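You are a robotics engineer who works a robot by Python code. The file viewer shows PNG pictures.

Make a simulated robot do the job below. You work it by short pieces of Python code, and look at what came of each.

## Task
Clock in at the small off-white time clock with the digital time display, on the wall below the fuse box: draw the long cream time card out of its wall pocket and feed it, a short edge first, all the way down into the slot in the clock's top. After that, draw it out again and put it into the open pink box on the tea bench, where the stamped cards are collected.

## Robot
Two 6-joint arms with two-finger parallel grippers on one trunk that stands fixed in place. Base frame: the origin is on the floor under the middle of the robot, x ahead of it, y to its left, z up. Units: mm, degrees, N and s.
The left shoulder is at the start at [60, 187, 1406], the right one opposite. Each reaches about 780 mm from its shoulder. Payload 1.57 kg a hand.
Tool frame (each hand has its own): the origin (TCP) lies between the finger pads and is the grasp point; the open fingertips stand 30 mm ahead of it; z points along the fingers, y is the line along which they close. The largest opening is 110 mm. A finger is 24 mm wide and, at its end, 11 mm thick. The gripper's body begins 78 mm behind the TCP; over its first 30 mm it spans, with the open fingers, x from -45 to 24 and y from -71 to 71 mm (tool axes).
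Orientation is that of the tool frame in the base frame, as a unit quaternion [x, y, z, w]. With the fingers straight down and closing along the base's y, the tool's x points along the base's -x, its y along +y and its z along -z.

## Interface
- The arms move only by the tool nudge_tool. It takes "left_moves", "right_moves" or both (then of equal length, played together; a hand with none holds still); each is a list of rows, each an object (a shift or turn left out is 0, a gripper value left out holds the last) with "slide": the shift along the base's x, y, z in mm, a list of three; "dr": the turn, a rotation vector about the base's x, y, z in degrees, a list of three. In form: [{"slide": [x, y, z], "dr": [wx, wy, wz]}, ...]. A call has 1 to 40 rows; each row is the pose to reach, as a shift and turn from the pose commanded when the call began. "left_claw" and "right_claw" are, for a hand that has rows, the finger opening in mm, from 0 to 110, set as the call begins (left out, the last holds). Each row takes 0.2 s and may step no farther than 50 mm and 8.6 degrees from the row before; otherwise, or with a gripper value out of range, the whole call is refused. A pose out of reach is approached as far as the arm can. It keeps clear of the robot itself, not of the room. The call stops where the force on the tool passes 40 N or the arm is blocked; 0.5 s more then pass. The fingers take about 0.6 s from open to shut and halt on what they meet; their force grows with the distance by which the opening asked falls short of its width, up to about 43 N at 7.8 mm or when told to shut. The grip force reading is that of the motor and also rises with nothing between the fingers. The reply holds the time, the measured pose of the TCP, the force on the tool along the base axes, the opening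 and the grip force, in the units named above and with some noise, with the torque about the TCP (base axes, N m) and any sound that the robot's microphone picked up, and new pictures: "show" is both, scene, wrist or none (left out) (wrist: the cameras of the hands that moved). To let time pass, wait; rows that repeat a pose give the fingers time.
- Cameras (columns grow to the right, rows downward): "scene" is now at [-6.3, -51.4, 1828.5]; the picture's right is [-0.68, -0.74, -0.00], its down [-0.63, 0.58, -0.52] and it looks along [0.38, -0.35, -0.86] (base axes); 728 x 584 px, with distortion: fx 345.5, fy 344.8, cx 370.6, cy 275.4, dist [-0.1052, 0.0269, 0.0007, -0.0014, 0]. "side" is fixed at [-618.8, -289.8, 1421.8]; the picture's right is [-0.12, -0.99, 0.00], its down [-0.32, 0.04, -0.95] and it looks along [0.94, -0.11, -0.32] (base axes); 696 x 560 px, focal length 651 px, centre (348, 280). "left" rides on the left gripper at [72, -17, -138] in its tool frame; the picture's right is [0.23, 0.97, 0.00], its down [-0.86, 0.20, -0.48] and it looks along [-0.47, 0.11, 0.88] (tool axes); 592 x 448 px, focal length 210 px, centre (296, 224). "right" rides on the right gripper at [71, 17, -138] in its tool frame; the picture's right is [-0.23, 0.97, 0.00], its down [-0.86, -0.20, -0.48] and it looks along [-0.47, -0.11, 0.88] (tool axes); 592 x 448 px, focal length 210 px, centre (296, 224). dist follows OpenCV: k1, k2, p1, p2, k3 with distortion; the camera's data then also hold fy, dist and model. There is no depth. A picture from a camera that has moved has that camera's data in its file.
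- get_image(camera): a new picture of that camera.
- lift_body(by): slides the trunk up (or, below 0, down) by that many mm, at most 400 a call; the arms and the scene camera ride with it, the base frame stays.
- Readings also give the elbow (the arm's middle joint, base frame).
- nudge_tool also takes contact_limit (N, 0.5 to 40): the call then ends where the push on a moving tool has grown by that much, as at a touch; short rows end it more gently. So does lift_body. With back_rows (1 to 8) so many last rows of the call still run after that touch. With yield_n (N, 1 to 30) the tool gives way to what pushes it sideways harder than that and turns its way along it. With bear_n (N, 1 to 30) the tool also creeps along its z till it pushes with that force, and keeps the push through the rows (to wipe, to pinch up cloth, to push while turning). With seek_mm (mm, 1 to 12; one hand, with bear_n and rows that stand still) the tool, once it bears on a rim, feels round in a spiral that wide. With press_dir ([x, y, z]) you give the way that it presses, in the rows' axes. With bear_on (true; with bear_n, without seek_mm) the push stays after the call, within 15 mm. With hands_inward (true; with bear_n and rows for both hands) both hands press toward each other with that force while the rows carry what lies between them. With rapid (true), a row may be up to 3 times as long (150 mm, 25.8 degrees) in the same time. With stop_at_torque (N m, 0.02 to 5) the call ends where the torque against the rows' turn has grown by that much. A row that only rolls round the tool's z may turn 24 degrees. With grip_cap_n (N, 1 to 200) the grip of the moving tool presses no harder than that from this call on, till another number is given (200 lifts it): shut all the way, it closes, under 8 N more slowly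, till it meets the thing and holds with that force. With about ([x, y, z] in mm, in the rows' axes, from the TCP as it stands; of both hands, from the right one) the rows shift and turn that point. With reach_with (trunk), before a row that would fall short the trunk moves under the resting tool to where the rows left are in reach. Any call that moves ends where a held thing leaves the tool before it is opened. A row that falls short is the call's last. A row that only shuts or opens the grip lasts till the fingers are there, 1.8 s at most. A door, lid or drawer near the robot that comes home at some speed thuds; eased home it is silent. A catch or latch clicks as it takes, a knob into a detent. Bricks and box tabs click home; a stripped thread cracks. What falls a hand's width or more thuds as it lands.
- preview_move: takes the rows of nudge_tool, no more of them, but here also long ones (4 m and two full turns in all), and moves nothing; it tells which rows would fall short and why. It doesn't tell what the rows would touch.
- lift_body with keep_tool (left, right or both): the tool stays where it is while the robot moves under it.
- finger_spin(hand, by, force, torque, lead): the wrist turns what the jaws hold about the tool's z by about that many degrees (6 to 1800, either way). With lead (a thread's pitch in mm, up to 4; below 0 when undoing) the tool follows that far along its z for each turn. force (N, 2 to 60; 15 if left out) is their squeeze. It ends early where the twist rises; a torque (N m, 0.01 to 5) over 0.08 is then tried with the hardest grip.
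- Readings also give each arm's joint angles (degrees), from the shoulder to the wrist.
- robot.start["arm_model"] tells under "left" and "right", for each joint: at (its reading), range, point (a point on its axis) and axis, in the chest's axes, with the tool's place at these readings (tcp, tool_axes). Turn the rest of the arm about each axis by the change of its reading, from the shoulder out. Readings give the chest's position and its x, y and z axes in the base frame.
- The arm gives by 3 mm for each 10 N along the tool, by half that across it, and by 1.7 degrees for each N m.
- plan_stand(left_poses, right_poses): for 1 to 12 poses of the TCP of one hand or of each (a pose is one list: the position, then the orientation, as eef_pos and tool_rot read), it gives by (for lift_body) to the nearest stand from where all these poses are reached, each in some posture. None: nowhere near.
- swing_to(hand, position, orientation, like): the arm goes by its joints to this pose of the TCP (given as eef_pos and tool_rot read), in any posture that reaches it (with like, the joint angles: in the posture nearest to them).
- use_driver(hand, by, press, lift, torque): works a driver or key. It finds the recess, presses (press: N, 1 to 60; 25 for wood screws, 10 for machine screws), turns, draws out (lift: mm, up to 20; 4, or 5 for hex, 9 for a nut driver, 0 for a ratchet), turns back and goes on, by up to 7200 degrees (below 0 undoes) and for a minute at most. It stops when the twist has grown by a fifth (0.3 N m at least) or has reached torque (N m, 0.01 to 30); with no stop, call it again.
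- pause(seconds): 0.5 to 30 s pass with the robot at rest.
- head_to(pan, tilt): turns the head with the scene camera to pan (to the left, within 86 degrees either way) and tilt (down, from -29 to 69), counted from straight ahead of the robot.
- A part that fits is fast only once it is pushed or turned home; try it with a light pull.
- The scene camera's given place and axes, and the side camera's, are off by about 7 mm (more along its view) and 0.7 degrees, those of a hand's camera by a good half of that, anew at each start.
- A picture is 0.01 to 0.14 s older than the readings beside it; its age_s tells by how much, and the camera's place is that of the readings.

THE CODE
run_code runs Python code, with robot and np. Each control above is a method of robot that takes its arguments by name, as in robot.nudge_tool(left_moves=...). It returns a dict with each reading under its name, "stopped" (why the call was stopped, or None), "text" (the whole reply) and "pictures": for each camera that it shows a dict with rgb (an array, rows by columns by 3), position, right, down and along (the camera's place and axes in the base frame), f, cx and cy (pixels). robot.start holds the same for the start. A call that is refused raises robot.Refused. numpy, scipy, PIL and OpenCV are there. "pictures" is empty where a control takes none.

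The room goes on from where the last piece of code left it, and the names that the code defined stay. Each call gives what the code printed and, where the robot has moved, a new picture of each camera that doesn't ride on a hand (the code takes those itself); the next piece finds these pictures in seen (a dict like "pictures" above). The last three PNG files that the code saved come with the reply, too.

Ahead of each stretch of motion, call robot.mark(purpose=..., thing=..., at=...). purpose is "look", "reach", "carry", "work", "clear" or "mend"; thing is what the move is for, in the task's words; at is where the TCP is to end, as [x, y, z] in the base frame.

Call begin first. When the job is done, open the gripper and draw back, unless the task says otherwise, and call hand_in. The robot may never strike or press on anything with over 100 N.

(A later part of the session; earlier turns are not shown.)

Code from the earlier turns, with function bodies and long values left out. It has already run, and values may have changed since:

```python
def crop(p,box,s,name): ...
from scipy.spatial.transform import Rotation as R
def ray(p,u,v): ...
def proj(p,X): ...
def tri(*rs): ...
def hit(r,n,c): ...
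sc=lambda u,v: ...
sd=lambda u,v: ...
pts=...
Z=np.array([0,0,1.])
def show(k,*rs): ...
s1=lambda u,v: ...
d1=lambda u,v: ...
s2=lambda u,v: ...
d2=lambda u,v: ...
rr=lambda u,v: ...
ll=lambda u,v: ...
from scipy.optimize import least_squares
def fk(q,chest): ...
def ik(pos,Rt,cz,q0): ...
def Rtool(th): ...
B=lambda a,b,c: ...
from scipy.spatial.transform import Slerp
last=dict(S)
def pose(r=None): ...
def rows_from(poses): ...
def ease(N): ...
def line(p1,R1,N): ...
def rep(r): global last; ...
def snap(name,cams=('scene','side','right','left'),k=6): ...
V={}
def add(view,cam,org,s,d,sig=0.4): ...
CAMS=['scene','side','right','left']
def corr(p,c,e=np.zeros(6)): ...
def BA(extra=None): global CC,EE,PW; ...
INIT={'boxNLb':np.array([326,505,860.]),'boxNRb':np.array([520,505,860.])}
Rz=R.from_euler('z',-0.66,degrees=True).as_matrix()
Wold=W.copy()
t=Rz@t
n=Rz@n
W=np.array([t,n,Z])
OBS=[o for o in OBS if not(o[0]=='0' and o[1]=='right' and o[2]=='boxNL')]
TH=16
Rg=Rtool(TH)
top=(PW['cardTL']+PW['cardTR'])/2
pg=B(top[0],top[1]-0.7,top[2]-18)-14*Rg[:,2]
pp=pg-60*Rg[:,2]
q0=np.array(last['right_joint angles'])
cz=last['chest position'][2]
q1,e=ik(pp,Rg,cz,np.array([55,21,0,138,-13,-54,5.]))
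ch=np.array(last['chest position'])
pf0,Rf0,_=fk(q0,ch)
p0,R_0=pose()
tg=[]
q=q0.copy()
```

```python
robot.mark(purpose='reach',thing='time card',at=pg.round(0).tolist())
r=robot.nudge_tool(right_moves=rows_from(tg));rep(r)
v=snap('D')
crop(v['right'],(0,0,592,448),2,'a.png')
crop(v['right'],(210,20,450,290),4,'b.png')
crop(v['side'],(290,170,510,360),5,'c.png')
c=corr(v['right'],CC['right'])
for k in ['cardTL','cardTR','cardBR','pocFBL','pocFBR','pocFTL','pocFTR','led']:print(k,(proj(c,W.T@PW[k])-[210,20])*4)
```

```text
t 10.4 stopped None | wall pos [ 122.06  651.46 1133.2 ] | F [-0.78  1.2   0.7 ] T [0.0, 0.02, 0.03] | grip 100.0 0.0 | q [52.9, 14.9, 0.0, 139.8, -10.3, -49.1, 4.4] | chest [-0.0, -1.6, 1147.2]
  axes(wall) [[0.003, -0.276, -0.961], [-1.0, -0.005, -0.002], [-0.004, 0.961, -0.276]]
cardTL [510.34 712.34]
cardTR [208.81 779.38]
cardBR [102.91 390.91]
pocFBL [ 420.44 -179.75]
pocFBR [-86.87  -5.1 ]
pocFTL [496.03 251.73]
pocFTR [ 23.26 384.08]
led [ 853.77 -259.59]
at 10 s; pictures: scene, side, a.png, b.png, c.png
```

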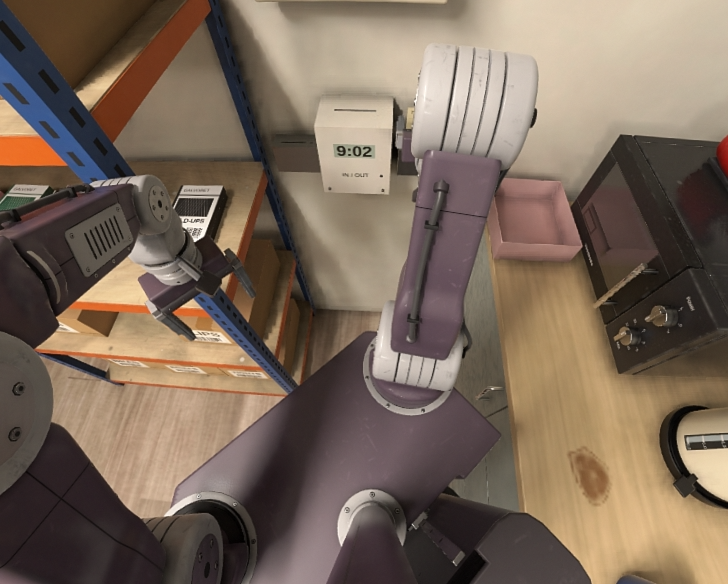

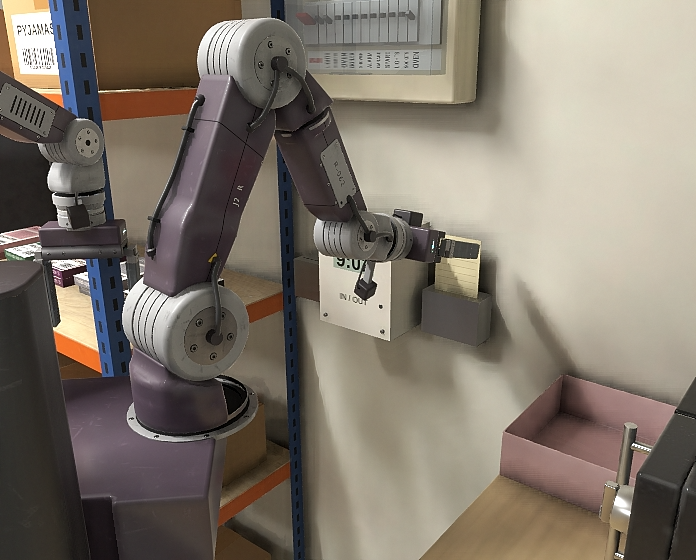

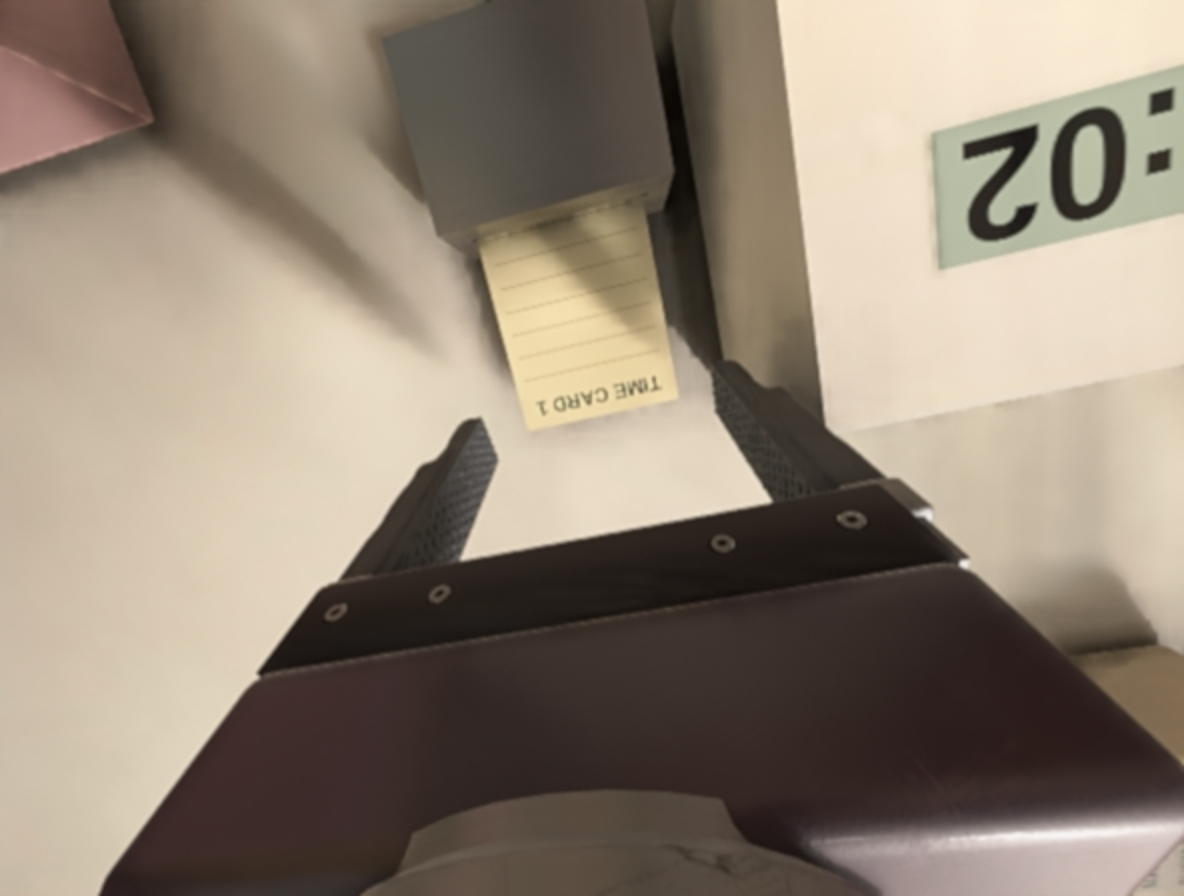

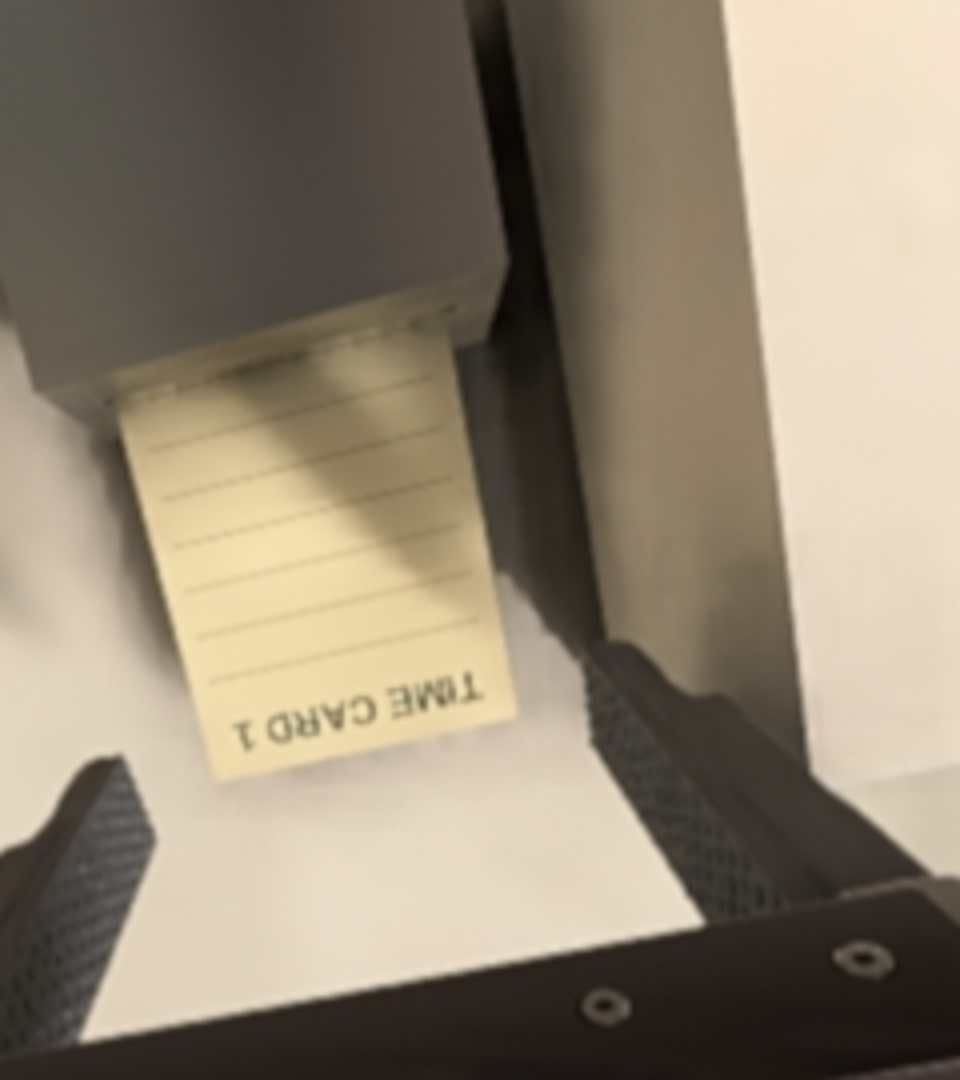

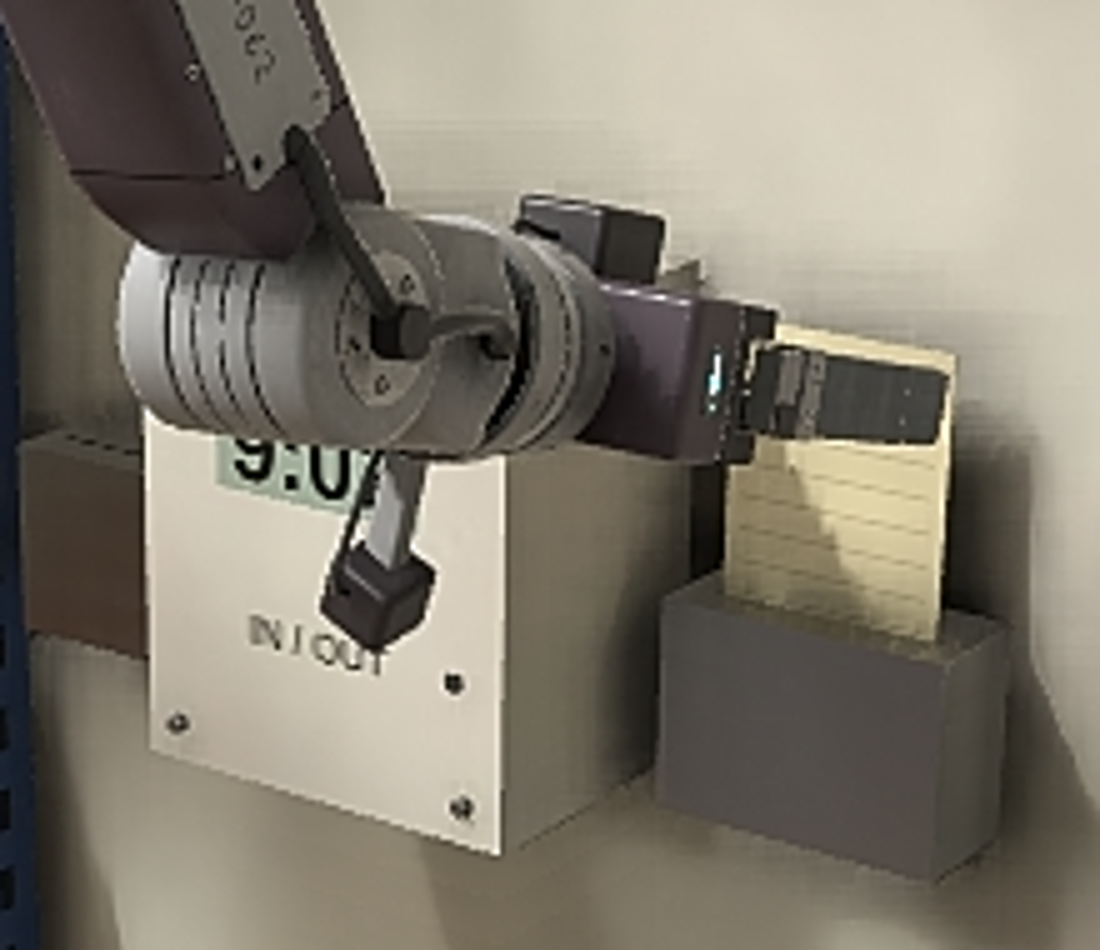

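```python
add('D','right',(210,20),4,{'cardTL':(518,716),'cardTR':(217,783),'cardBR':(116,403),'pocFTL':(508,258),'pocFTR':(35,392),'clkFTR':(809,789)})
add('D','right',(0,0),2,{'pocFBR':(384,40),'dispBR':(932,133),'dispTR':(939,270),'boxFL':(153,121)},0.6)
add('D','scene',(0,0),1,{'boxNL':(500,243),'boxNR':(582,245.5),'boxFR':(562.5,181.5)},0.8)
import inspect
ESIG=np.array([.8,.8,.8,.12,.12,.12])
def BA(extra=None,pr=None):
    global CC,PW,EE
    names=sorted({o[2] for o in OBS});views=sorted({(o[0],o[1]) for o in OBS if o[1]!='side'})
    X0=[]
    for k in names:
        rs=[]
        for o in OBS:
            if o[2]==k:
                a,b=ray(V[o[0]][o[1]],*o[3])
                if k[0]=='g':
                    p,Rm=V[o[0]]['pose'];rs.append((Rm.T@(a-p),Rm.T@b))
                else: rs.append((W@a,W@b))
        X0.append(INIT[k] if k in INIT else tri(*rs)[0])
    x0=np.r_[np.zeros(24+6*len(views)),np.ravel(X0),0]
    def un(x):
        return dict(zip(CAMS,x[:24].reshape(4,6))),dict(zip(views,x[24:24+6*len(views)].reshape(-1,6))),dict(zip(names,x[24+6*len(views):-1].reshape(-1,3)))
    def f(x,det=False):
        C,E,X=un(x);res=[];cs={}
        for vw,c,k,uv,sg in OBS:
            if (vw,c) not in cs: cs[vw,c]=corr(V[vw][c],C[c],E.get((vw,c),np.zeros(6)))
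            Y=V[vw]['pose'][0]+V[vw]['pose'][1]@X[k] if k[0]=='g' else W.T@X[k]
            e=proj(cs[vw,c],Y)-uv;res+=list(e/sg)
            if det and np.abs(e).max()>2.2*sg: print('  big',vw,c,k,e)
        for c in CAMS: res+=list(CC0(c,C[c]))
        for (vw,c),e in E.items(): res+=list(e/ESIG/(.6 if c=='scene' else 1))
        Rz=R.from_euler('z',-x[-1],degrees=True).as_matrix();Y={k:Rz@X[k] for k in X}
        def same(ks,i,s=.3,D=Y):
            a=np.array([D[k][i] for k in ks]);res.extend((a-a.mean())/s)
        same(['clkFTL','clkFTR','clkFBL','clkFBR'],1);same(['dispTL','dispTR','dispBL','dispBR'],1);same(['slotL','slotR'],1);same(['pocFTL','pocFTR','pocFBL','pocFBR'],1);same(['scrL','scrR'],1)
        same(['clkFTL','clkFTR','clkBTR','slotL','slotR'],2);same(['clkFBL','clkFBR'],2);same(['scrL','scrR'],2);same(['pocFBL','pocFBR'],2);same(['pocFTL','pocFTR','cardBR'],2)
        same(['clkFTL','clkFBL'],0);same(['clkFTR','clkFBR','clkBTR'],0);same(['pocFTL','pocFBL'],0);same(['pocFTR','pocFBR'],0)
        same(['boxNL','boxNR','boxFL','boxFR'],2,1)
        for a in 'LR':
            for i in (0,1): same(['boxN'+a,'boxN'+a+'b'],i,2)
        same(['g1','g2','g3','g4'],0,.1,X);same(['g1','g2','g3','g4'],2,.1,X)
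        res+=[(X['g1'][1]+X['g4'][1])/.2,(X['g2'][1]+X['g3'][1])/.2,(X['g1'][0]-24)/2]
        if extra: res+=list(extra(X))
        return np.array(res)
    s=least_squares(f,x0,loss='soft_l1',f_scale=2,x_scale='jac');f(s.x,True)
    CC,EE,PW=un(s.x);print('cost',s.cost,len(s.fun)-len(s.x),'yaw',s.x[-1])
    sd_=np.sqrt(np.diag(np.linalg.pinv(s.jac.T@s.jac)));_,_,SD=un(sd_);print('yaw sd',sd_[-1])
    for c in CC:print(c,CC[c])
    for c in EE:print(c,EE[c])
    for k in PW:
        if k[:4] in('card','slot','clkB','boxN','boxF') or k[0]=='g' or k=='clkFTR':print(k,PW[k],SD[k].round(1))
CC0=lambda c,x:x/(np.array([5,5,10,.5,.5,.5])*(1 if c in('scene','side') else .6))
add('D','right',(210,20),4,{'gRa':(122,753),'gRb':(158,838),'gLa':(583,648),'gLb':(591,742)},0.7)
INIT.update({'gRa':np.array([10,-50,30.]),'gRb':np.array([-10,-50,30.]),'gLa':np.array([10,50,30.]),'gLb':np.array([-10,50,30.])})
def ex(X):
    r=[]
    for s,sg in(('R',-1),('L',1)):
        a,b=X['g'+s+'a'],X['g'+s+'b'];r+=[(a[0]+b[0])/.5,(a[1]-50*sg)/.5,(b[1]-50*sg)/.5,(a[2]-29.5)/1,(b[2]-29.5)/1]
    return r
BA(ex)
c=corr(V['D']['right'],CC['right']);c2=corr(V['D']['right'],CC['right'],EE['D','right'])
def to_tool(vw,Xw):
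    c=corr(V[vw]['right'],CC['right']);c2=corr(V[vw]['right'],CC['right'],EE[vw,'right'])
    M=np.array([c['right'],c['down'],c['along']]);M2=np.array([c2['right'],c2['down'],c2['along']])
    return c['position']+M.T@M2@(W.T@Xw-c2['position'])
for k in['cardTL','cardTR','cardBR','clkBTR']:print(k,W@to_tool('D',PW[k]))
print(W@V['D']['pose'][0])
```

```text
big D right cardBR [-0.43 -1.13]
  big D scene boxNL [ 2.26 -1.03]
  big D scene boxFR [-1.86  0.25]
cost 64.19905638347579 297 yaw 0.12561669192325972
yaw sd 0.187238406410351
scene [ -1.78   1.99 -10.77  -0.34  -0.37  -0.39]
side [-0.5   0.1   9.15 -0.01 -0.21  0.31]
right [-0.97  0.2  -3.37  0.12 -0.39  0.26]
left [ 1.91  3.09 -0.1  -0.05  0.13 -0.19]
('0', 'left') [ 0.23 -0.02  0.12  0.02  0.06  0.  ]
('0', 'right') [ 0.11 -0.04 -0.45 -0.05 -0.05 -0.07]
('0', 'scene') [-0.08  0.06  0.04 -0.02 -0.03  0.01]
('A', 'right') [ 0.65 -0.71 -0.18  0.07  0.09  0.02]
('B', 'left') [-0.1   0.21 -0.12 -0.03 -0.04 -0.03]
('B', 'right') [-0.01  0.11  0.63  0.01  0.07  0.04]
('B', 'scene') [-0.02  0.01 -0.02 -0.   -0.   -0.01]
('C', 'right') [ 0.09  1.05  0.26 -0.02 -0.07  0.07]
('C', 'scene') [ 0.02 -0.03 -0.04  0.01  0.02 -0.01]
('D', 'right') [-1.01 -0.29 -0.29  0.01 -0.09 -0.03]
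('D', 'scene') [ 0.07 -0.02 -0.   -0.    0.01 -0.  ]
boxFL [320.12 732.06 931.45] [1.  1.3 1.1]
boxFR [516.52 731.97 931.45] [1.7 1.6 1.5]
boxNL [319.87 515.46 931.7 ] [1.1 1.1 1.2]
boxNLb [319.44 515.27 863.05] [1.7 2.8 2.6]
boxNR [516.82 516.29 931.58] [1.7 1.5 1.5]
boxNRb [518.36 514.79 867.92] [2.8 2.7 5.5]
cardBR [ 165.26  719.04 1031.41] [0.6 1.2 0.6]
cardTL [  81.61  722.79 1131.43] [0.5 1.2 0.5]
cardTR [ 165.65  722.41 1131.82] [0.5 1.1 0.5]
clkBTR [  49.06  749.29 1140.82] [0.7 1.5 0.6]
clkFTR [  49.19  630.83 1140.59] [0.5 1.  0.5]
g1 [ 22.01 -45.53 -87.88] [1.  0.5 1. ]
g2 [ 21.99 -24.98 -87.88] [1.  0.3 1. ]
g3 [ 21.99  24.98 -87.89] [1.  0.3 1. ]
g4 [ 21.99  45.52 -87.9 ] [1.  0.5 1. ]
gLa [11.   50.35 29.41] [0.6 0.5 1. ]
gLb [-10.88  50.16  29.62] [0.6 0.4 0.9]
gRa [ 11.24 -50.33  28.91] [0.6 0.5 1. ]
gRb [-11.29 -50.18  29.11] [0.6 0.5 0.9]
slotL [ -76.03  690.9  1140.83] [0.8 1.3 0.6]
slotR [  13.76  691.25 1140.86] [0.7 1.2 0.6]
cardTL [  80.34  723.01 1132.11]
cardTR [ 164.39  722.76 1132.49]
cardBR [ 163.99  719.45 1032.08]
clkBTR [  47.75  749.45 1141.51]
[ 122.06  651.46 1133.2 ]
at 10 s; pictures: none, as the robot has not moved
```

```python
pg=B(122.7,722.2,1114)-14*Rg[:,2]
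robot.mark(purpose='reach',thing='time card',at=pg.round(0).tolist())
r=robot.nudge_tool(right_moves=rows_from(line(pg,Rg,6)));rep(r)
print('err',W@(pose()[0]-pg))
if not r['stopped'] and np.abs(W@(pose()[0]-pg)).max()<2.2:
    r=robot.nudge_tool(right_moves=[{}],right_claw=0,grip_cap_n=10);rep(r);print(r['text'][-300:])
v=snap('E')
crop(v['right'],(0,0,592,448),2,'a.png')
crop(v['side'],(310,170,530,360),5,'c.png')
```

```text
t 12.1 stopped None | wall pos [ 123.27  708.59 1115.7 ] | F [-0.21  0.64 -0.2 ] T [0.0, 0.01, 0.0] | grip 100.0 0.1 | q [51.3, 25.1, 0.0, 126.6, -8.0, -45.7, 3.8] | chest [-0.0, -1.6, 1147.2]
  axes(wall) [[-0.0, -0.279, -0.96], [-1.0, 0.005, -0.001], [0.005, 0.96, -0.279]]
err [ 0.57 -0.15 -2.16]
t 13.6 stopped None | wall pos [ 123.55  706.47 1117.2 ] | F [-0.07 -0.07  0.  ] T [-0.03, -0.04, 0.0] | grip 83.5 7.3 | q [51.3, 24.9, 0.0, 126.6, -8.0, -45.6, 3.9] | chest [-0.0, -1.5, 1147.2]
  axes(wall) [[-0.002, -0.278, -0.961], [-1.0, 0.003, 0.001], [0.003, 0.961, -0.278]]
6, 3.9]
right_elbow: [152.8, -307.3, 1392.1]
right joints allow a turn about the tool's z of: [160.0, -170.0]
trunk travel left (down, up): [-674.0, 316.0]
chest position: [-0.0, -1.5, 1147.2]
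chest axes: [[1.0, 0.0, -0.0006], [0.0, 1.0, 0.0013], [0.0006, -0.0013, 1.0]]
head pan, tilt: [-42.5, 58.8]
at 14 s; pictures: scene, side, a.png, c.png
```

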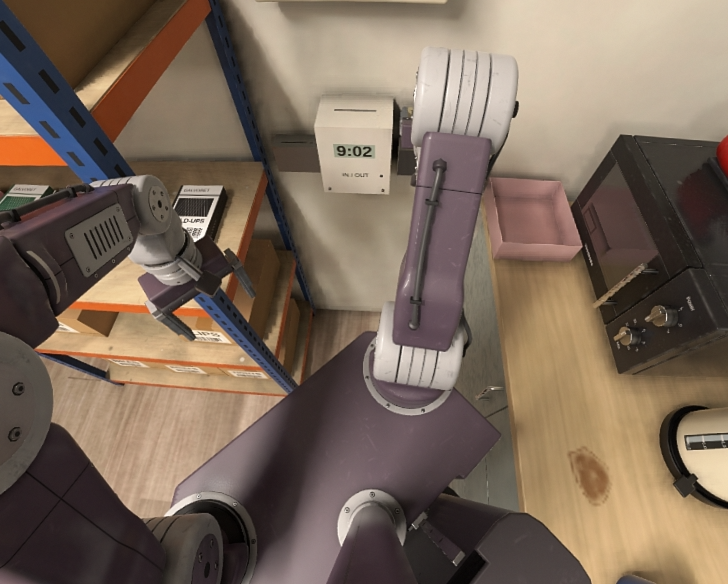

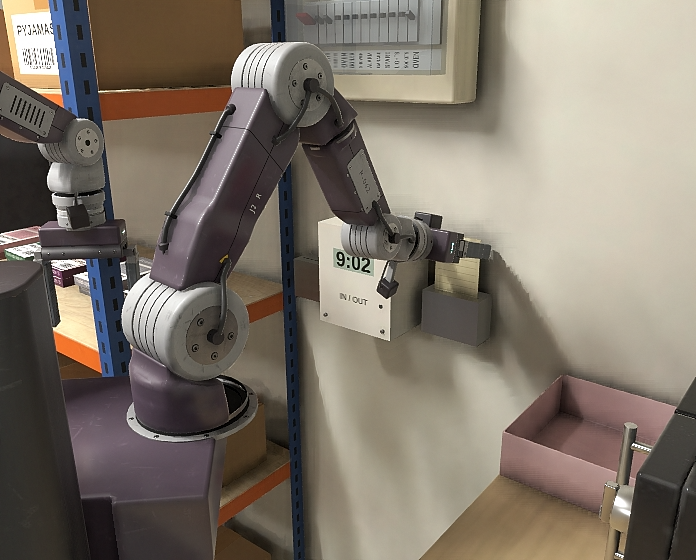

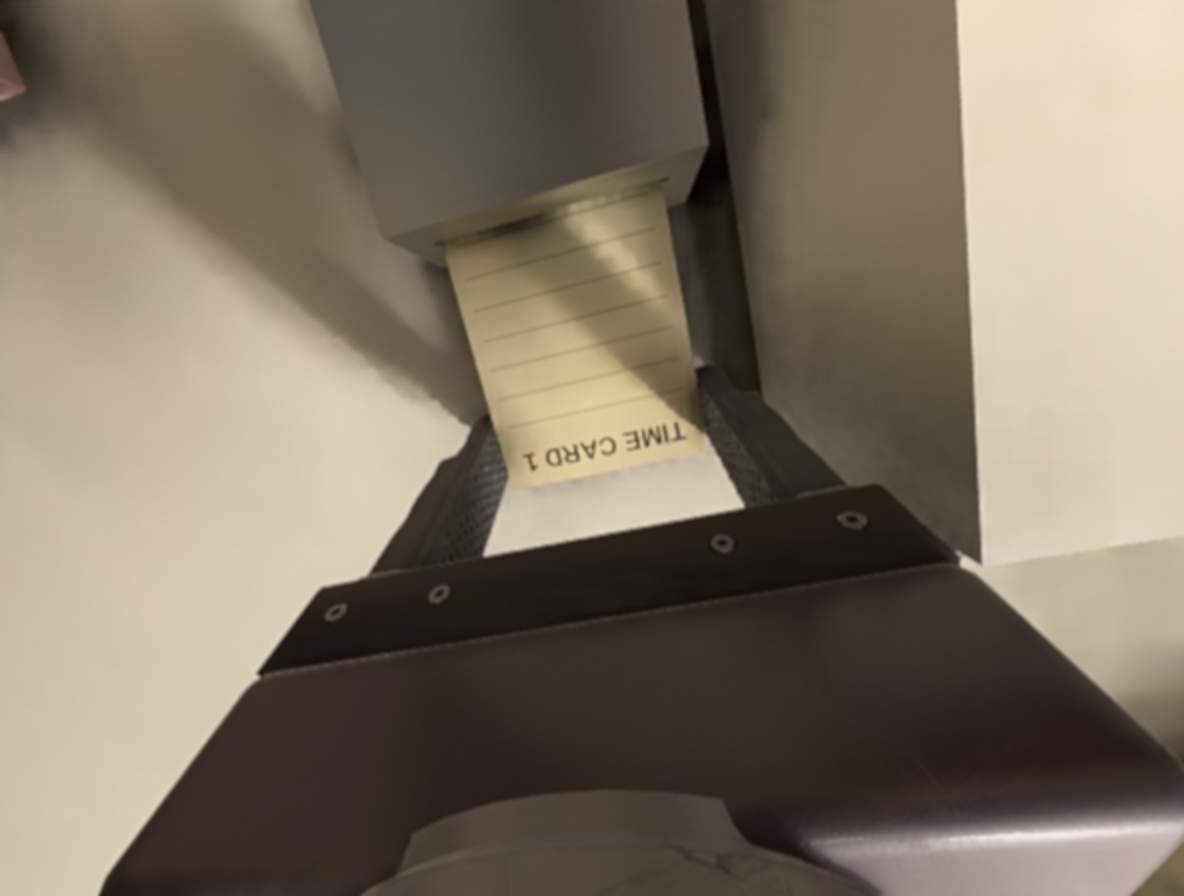

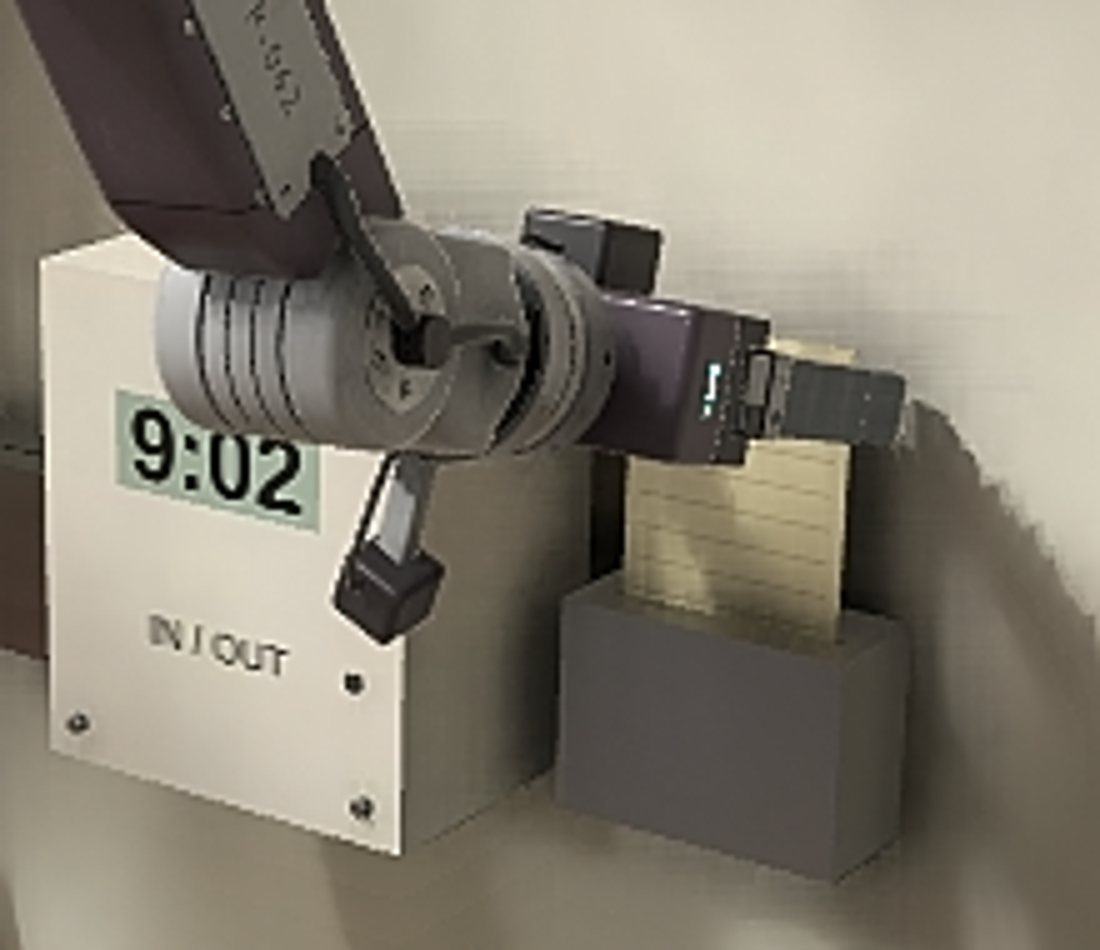

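```python
pE=B(123.2,707.7,1116.8);RE=pose()[1]
lean=np.radians(1.9);up=np.sin(lean)*n+np.cos(lean)*Z
ctop=RE.T@(B(123.2,723.1,1132)-pE);cup=RE.T@up
print(ctop,cup)
Ro=Rtool(16.1-1.9)
po=B(-31.3,691.1,1328)-Ro@ctop
print('over',W@po,W@Ro@cup)
robot.mark(purpose='carry',thing='time card',at=po.round(0).tolist())
r=robot.lift_body(by=65);rep(r)
if not r['stopped']:
    from scipy.interpolate import PchipInterpolator
    p0,R_0=pose();pc=(p0+2*(pE+65*Z))/3
    a=W@pc;b=W@po
    K=np.array([a,a+[0,0,35],[a[0],a[1]-8,b[2]-45],[a[0]-7,a[1]-16,b[2]-12],[a[0]-26,a[1]-21,b[2]+2],[40,b[1]+2,b[2]+4],b])
    sK=np.r_[0,np.cumsum(np.linalg.norm(np.diff(K,axis=0),axis=1))];sK/=sK[-1]
    cv=PchipInterpolator(sK,K);sl=Slerp([0,.15,.6,1.01],R.from_matrix([R_0,R_0,Ro,Ro]))
    tg=[(W.T@cv(min(s,1))+(p0-pc),sl(s).as_matrix()) for s in ease(18)]
    pv=robot.preview_move(right_moves=rows_from(tg))['text'];print(pv)
    if 'every row is in reach' in pv:
        r=robot.nudge_tool(right_moves=rows_from(tg));rep(r)
v=snap('F')
crop(v['right'],(0,0,592,448),2,'a.png')
crop(v['scene'],(280,0,440,160),6,'b.png')
crop(v['side'],(300,90,450,250),7,'c.png')
```

```text
[-18.88   0.07  10.57] [-0.97  0.   -0.25]
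over [ -31.23  676.22 1312.29] [-0. -0.  1.]
t 15.0 stopped None | wall pos [ 124.4   708.03 1180.3 ] | F [ 0.57 -0.71  0.  ] T [0.03, 0.0, 0.02] | grip 83.5 7.5 | q [51.3, 25.1, 0.0, 126.7, -8.1, -45.9, 3.9] | chest [1.0, -2.3, 1210.8]
  axes(wall) [[-0.002, -0.278, -0.961], [-1.0, 0.003, 0.001], [0.003, 0.961, -0.278]]
every row is in reach
t 19.0 stopped None | wall pos [ -30.56  677.02 1312.4 ] | F [-0.71  0.42 -0.4 ] T [0.03, 0.02, -0.01] | grip 83.5 6.8 | q [20.5, 6.7, 0.0, 118.6, 52.2, -30.4, -41.5] | chest [-0.0, -1.6, 1210.7]
  axes(wall) [[-0.002, -0.247, -0.969], [-1.0, -0.004, 0.003], [-0.005, 0.969, -0.247]]
at 19 s; pictures: scene, side, a.png, b.png, c.png
```

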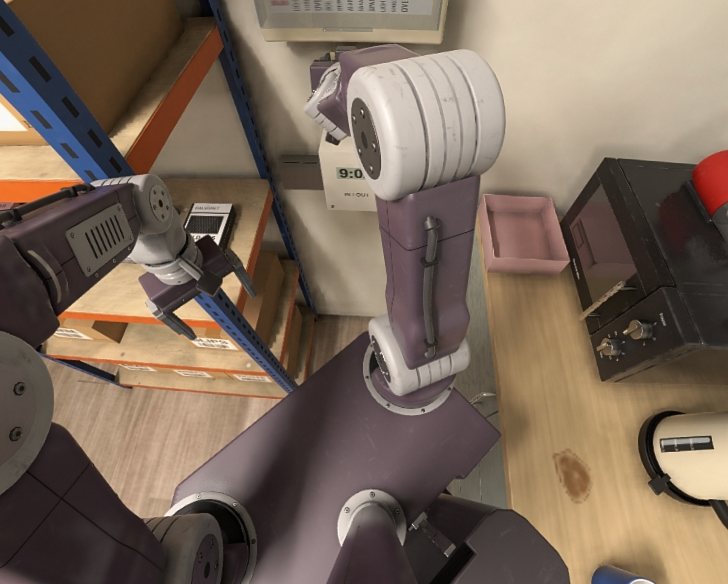

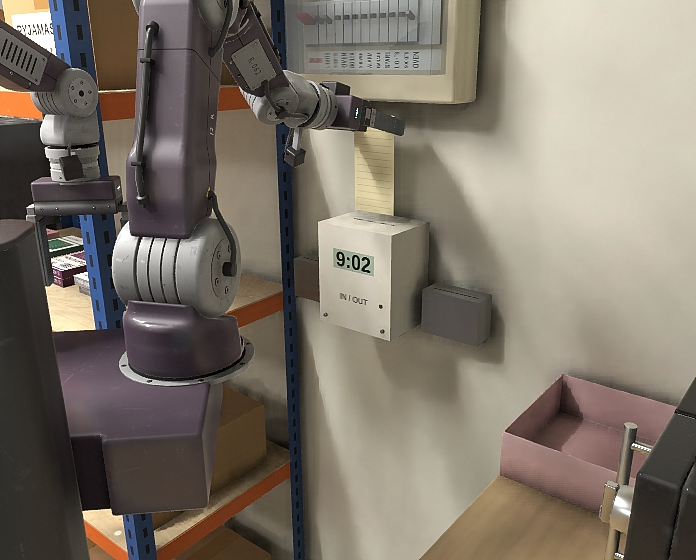

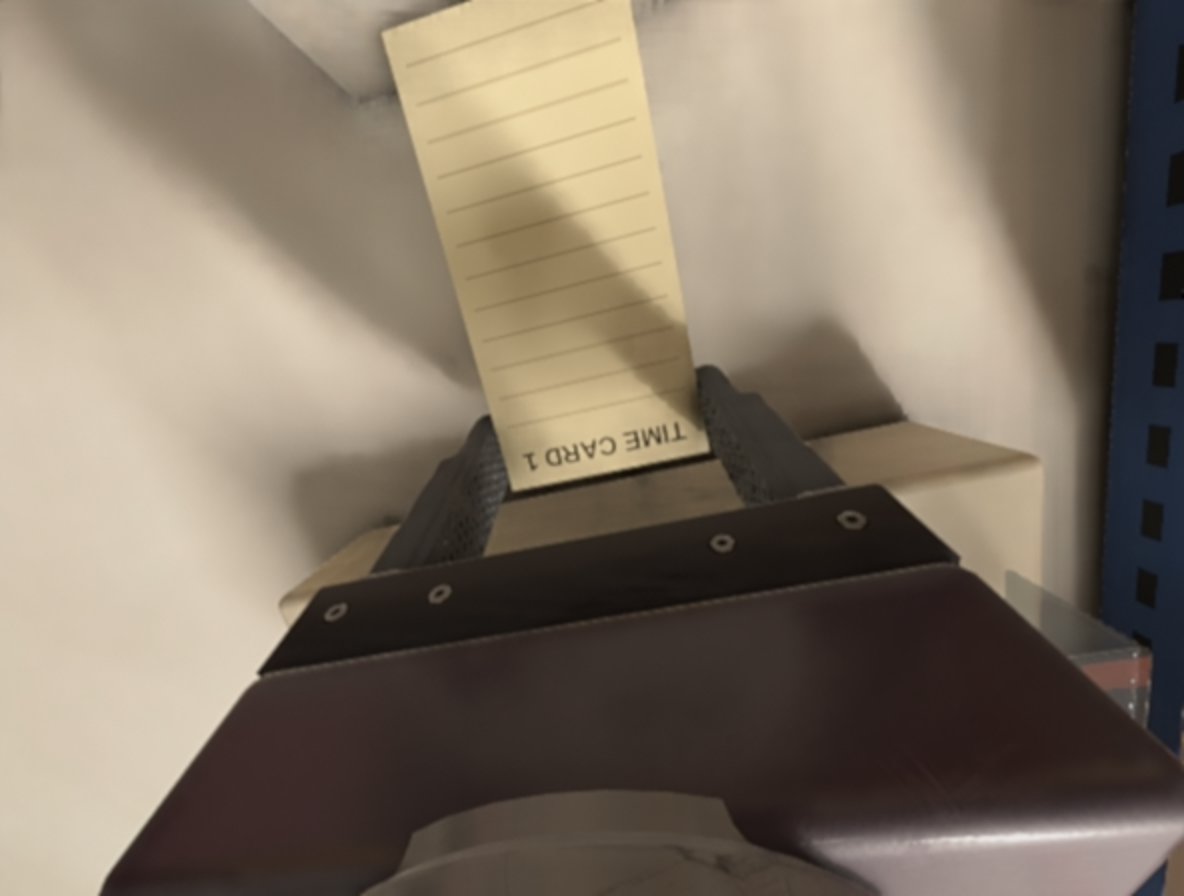

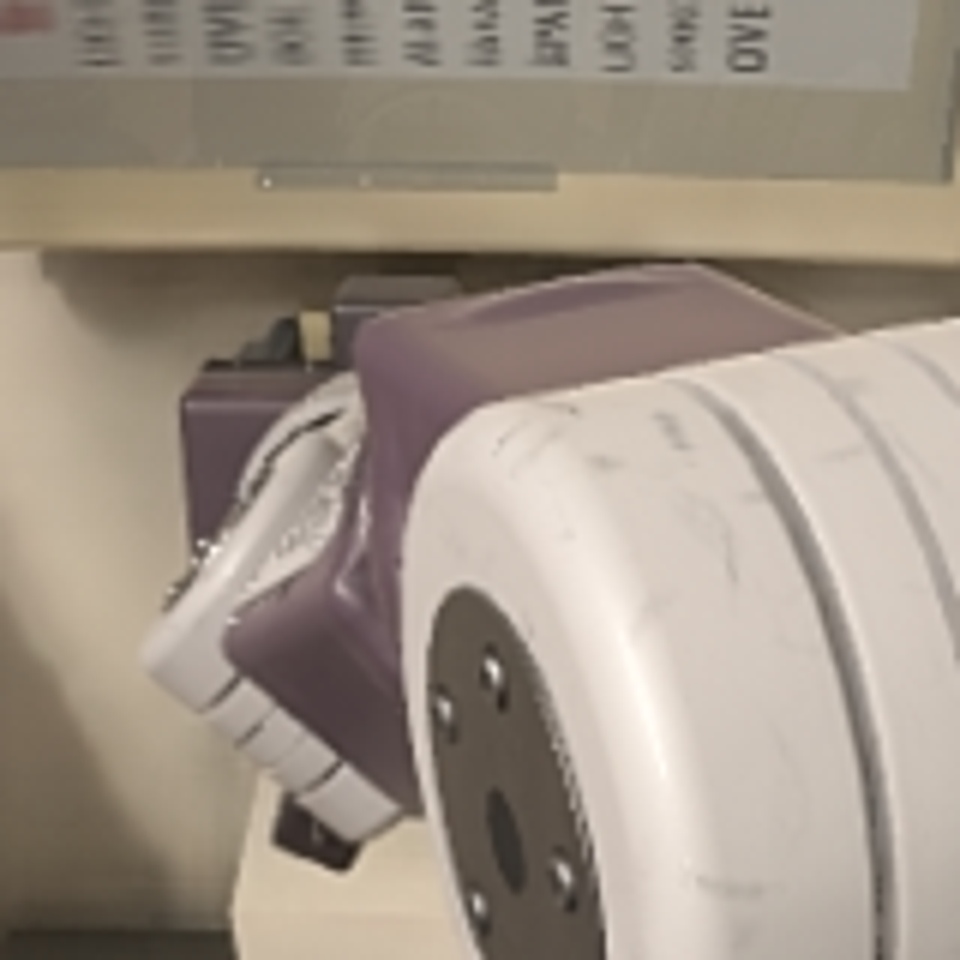

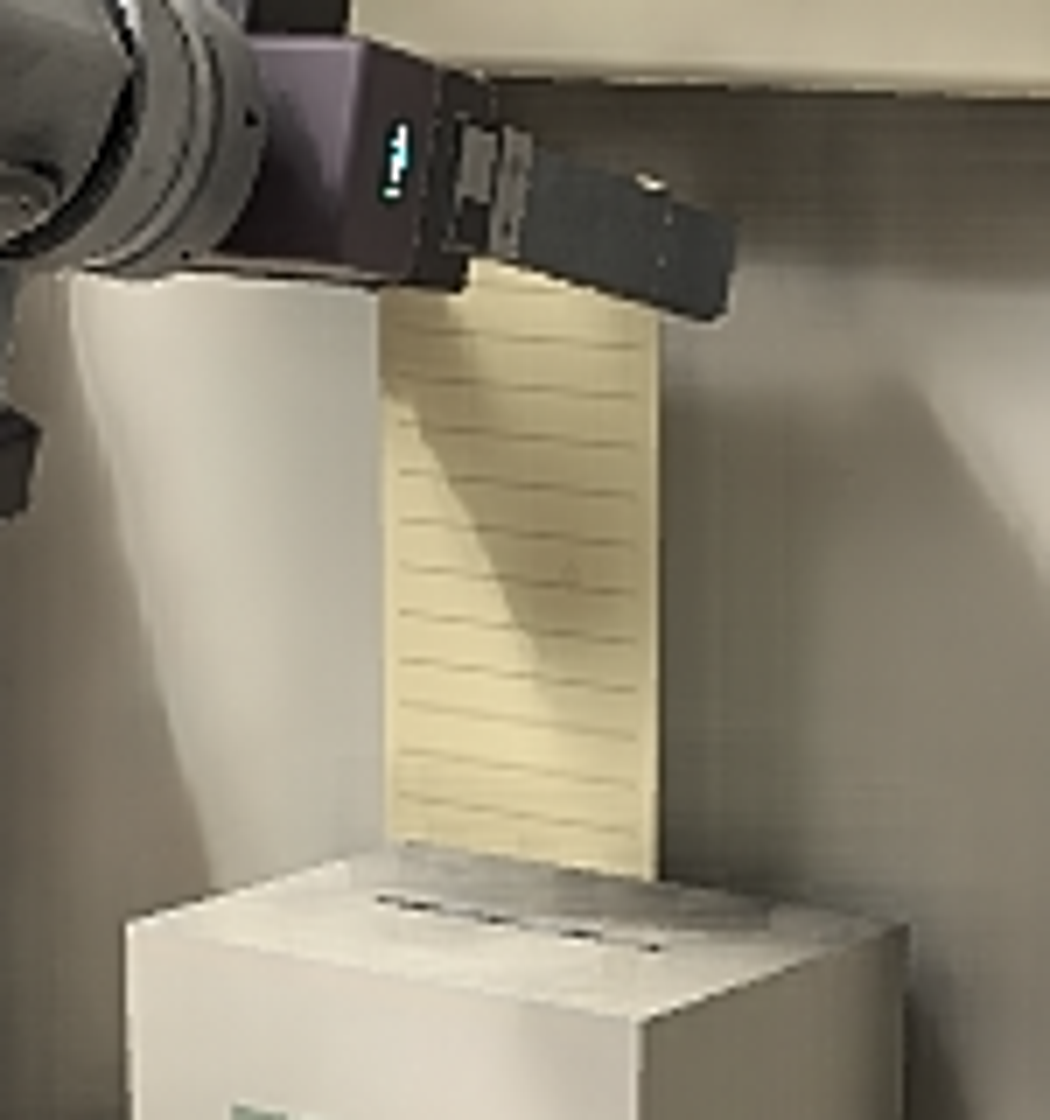

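```python
cs=corr(V['F']['side'],CC['side']);cr=corr(V['F']['right'],CC['right'])
sF=lambda u,v:ray(cs,300+u/7,90+v/7)
rF=lambda u,v:ray(cr,u/2,v/2)
for k,a,b in [('BR',(658,882),(381.5,32)),('TR',(665,180),(511,491))]:
    X,e=tri(sF(*a),rF(*b));print(k,W@X,e)
for k,a in [('BL',(388,839)),('BR',(658,882)),('sL',(374,899)),('sR',(666,949))]:print(k,W@hit(sF(*a),n,691.1))
print('clkBTR seen',W@hit(rF(356,101),Z,1140.8),PW['clkBTR'], W@hit(rF(248,0),Z,1140.8))
for k in['slotL','slotR','clkFTR','clkFTL']:print(k,(proj(cs,W.T@PW[k])-[300,90])*7, proj(cr,W.T@PW[k]))
crop(V['F']['right'],(110,0,340,70),5,'a.png')
crop(V['F']['side'],(345,195,405,235),18,'b.png')
crop(V['A']['right'],(350,60,425,95),14,'c.png')
```

```text
BR [   9.86  693.84 1156.57] [0.3, 0.3]
TR [  10.92  690.42 1327.45] [0.2, 0.2]
BL [ -72.88  691.1  1157.07]
BR [  11.93  691.1  1157.64]
sL [ -77.55  691.1  1140.47]
sR [  14.68  691.1  1140.95]
clkBTR seen [  49.27  748.   1140.8 ] [  49.06  749.29 1140.82] [  48.51  687.   1140.8 ]
slotL [378.14 898.61] [306.78 -60.79]
slotR [663.28 948.72] [175.28 -11.92]
clkFTR [ 642.07 1022.17] [   5.25 -107.61]
clkFTL [126.5  923.27] [ 410.26 -298.28]
at 19 s; pictures: a.png, b.png, c.png
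```

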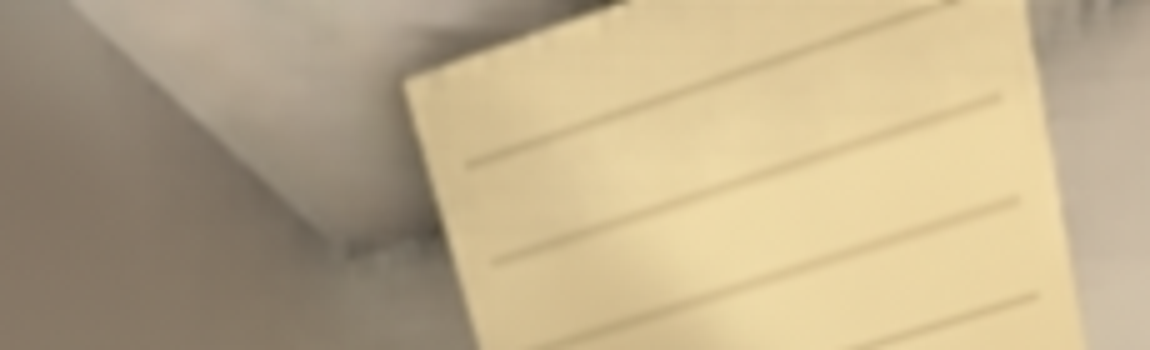

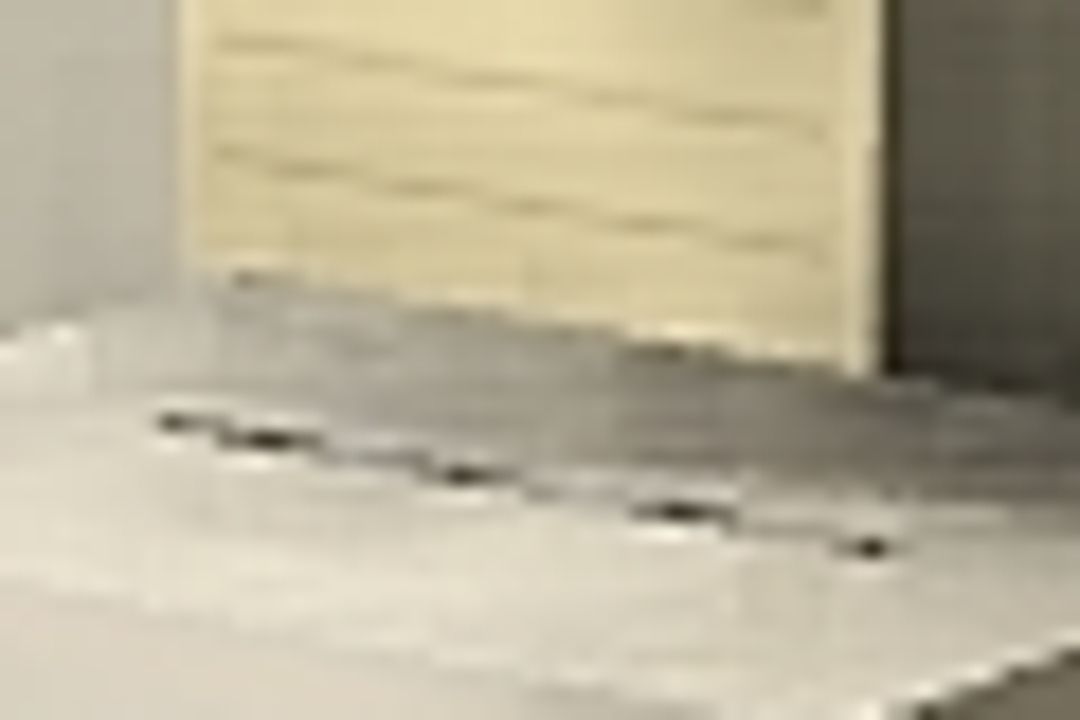

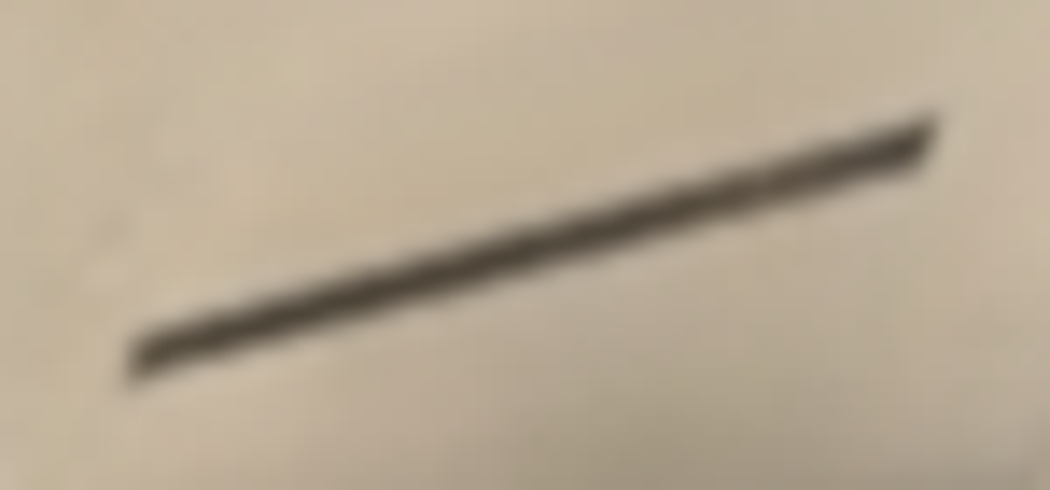

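```python
def rel(dw,pitch=0,N=3,prof=None):
    return [{'slide':(W.T@np.array(dw,float)*s).round(2).tolist(),'dr':(-t*pitch*s).round(3).tolist()} for s in (ease(N) if prof is None else prof)]
print(W@(R.from_rotvec(np.radians(-t*1.0)).apply(-170*Z)))
robot.mark(purpose='carry',thing='time card',at=(pose()[0]-12*Z).round(0).tolist())
r=robot.nudge_tool(right_moves=rel([0.6,0,-12],1.0,3));rep(r)
v=snap('G')
cs=corr(v['side'],CC['side']);cr=corr(v['right'],CC['right'])
crop(v['right'],(140,0,260,45),10,'a.png')
crop(v['side'],(345,195,405,235),18,'b.png')
print((proj(cr,W.T@PW['slotR'])-[140,0])*10)
```

```text
[  -0.     -2.97 -169.97]
t 20.0 stopped None | wall pos [ -31.55  674.76 1299.9 ] | F [-0.99  0.28 -0.5 ] T [0.01, -0.01, 0.02] | grip 83.5 7.3 | q [20.6, 7.6, 0.0, 120.0, 49.7, -31.3, -38.5] | chest [0.1, -1.7, 1210.7]
  axes(wall) [[-0.003, -0.255, -0.967], [-1.0, -0.005, 0.004], [-0.006, 0.967, -0.255]]
[419.89  81.17]
at 20 s; pictures: scene, side, a.png, b.png
```

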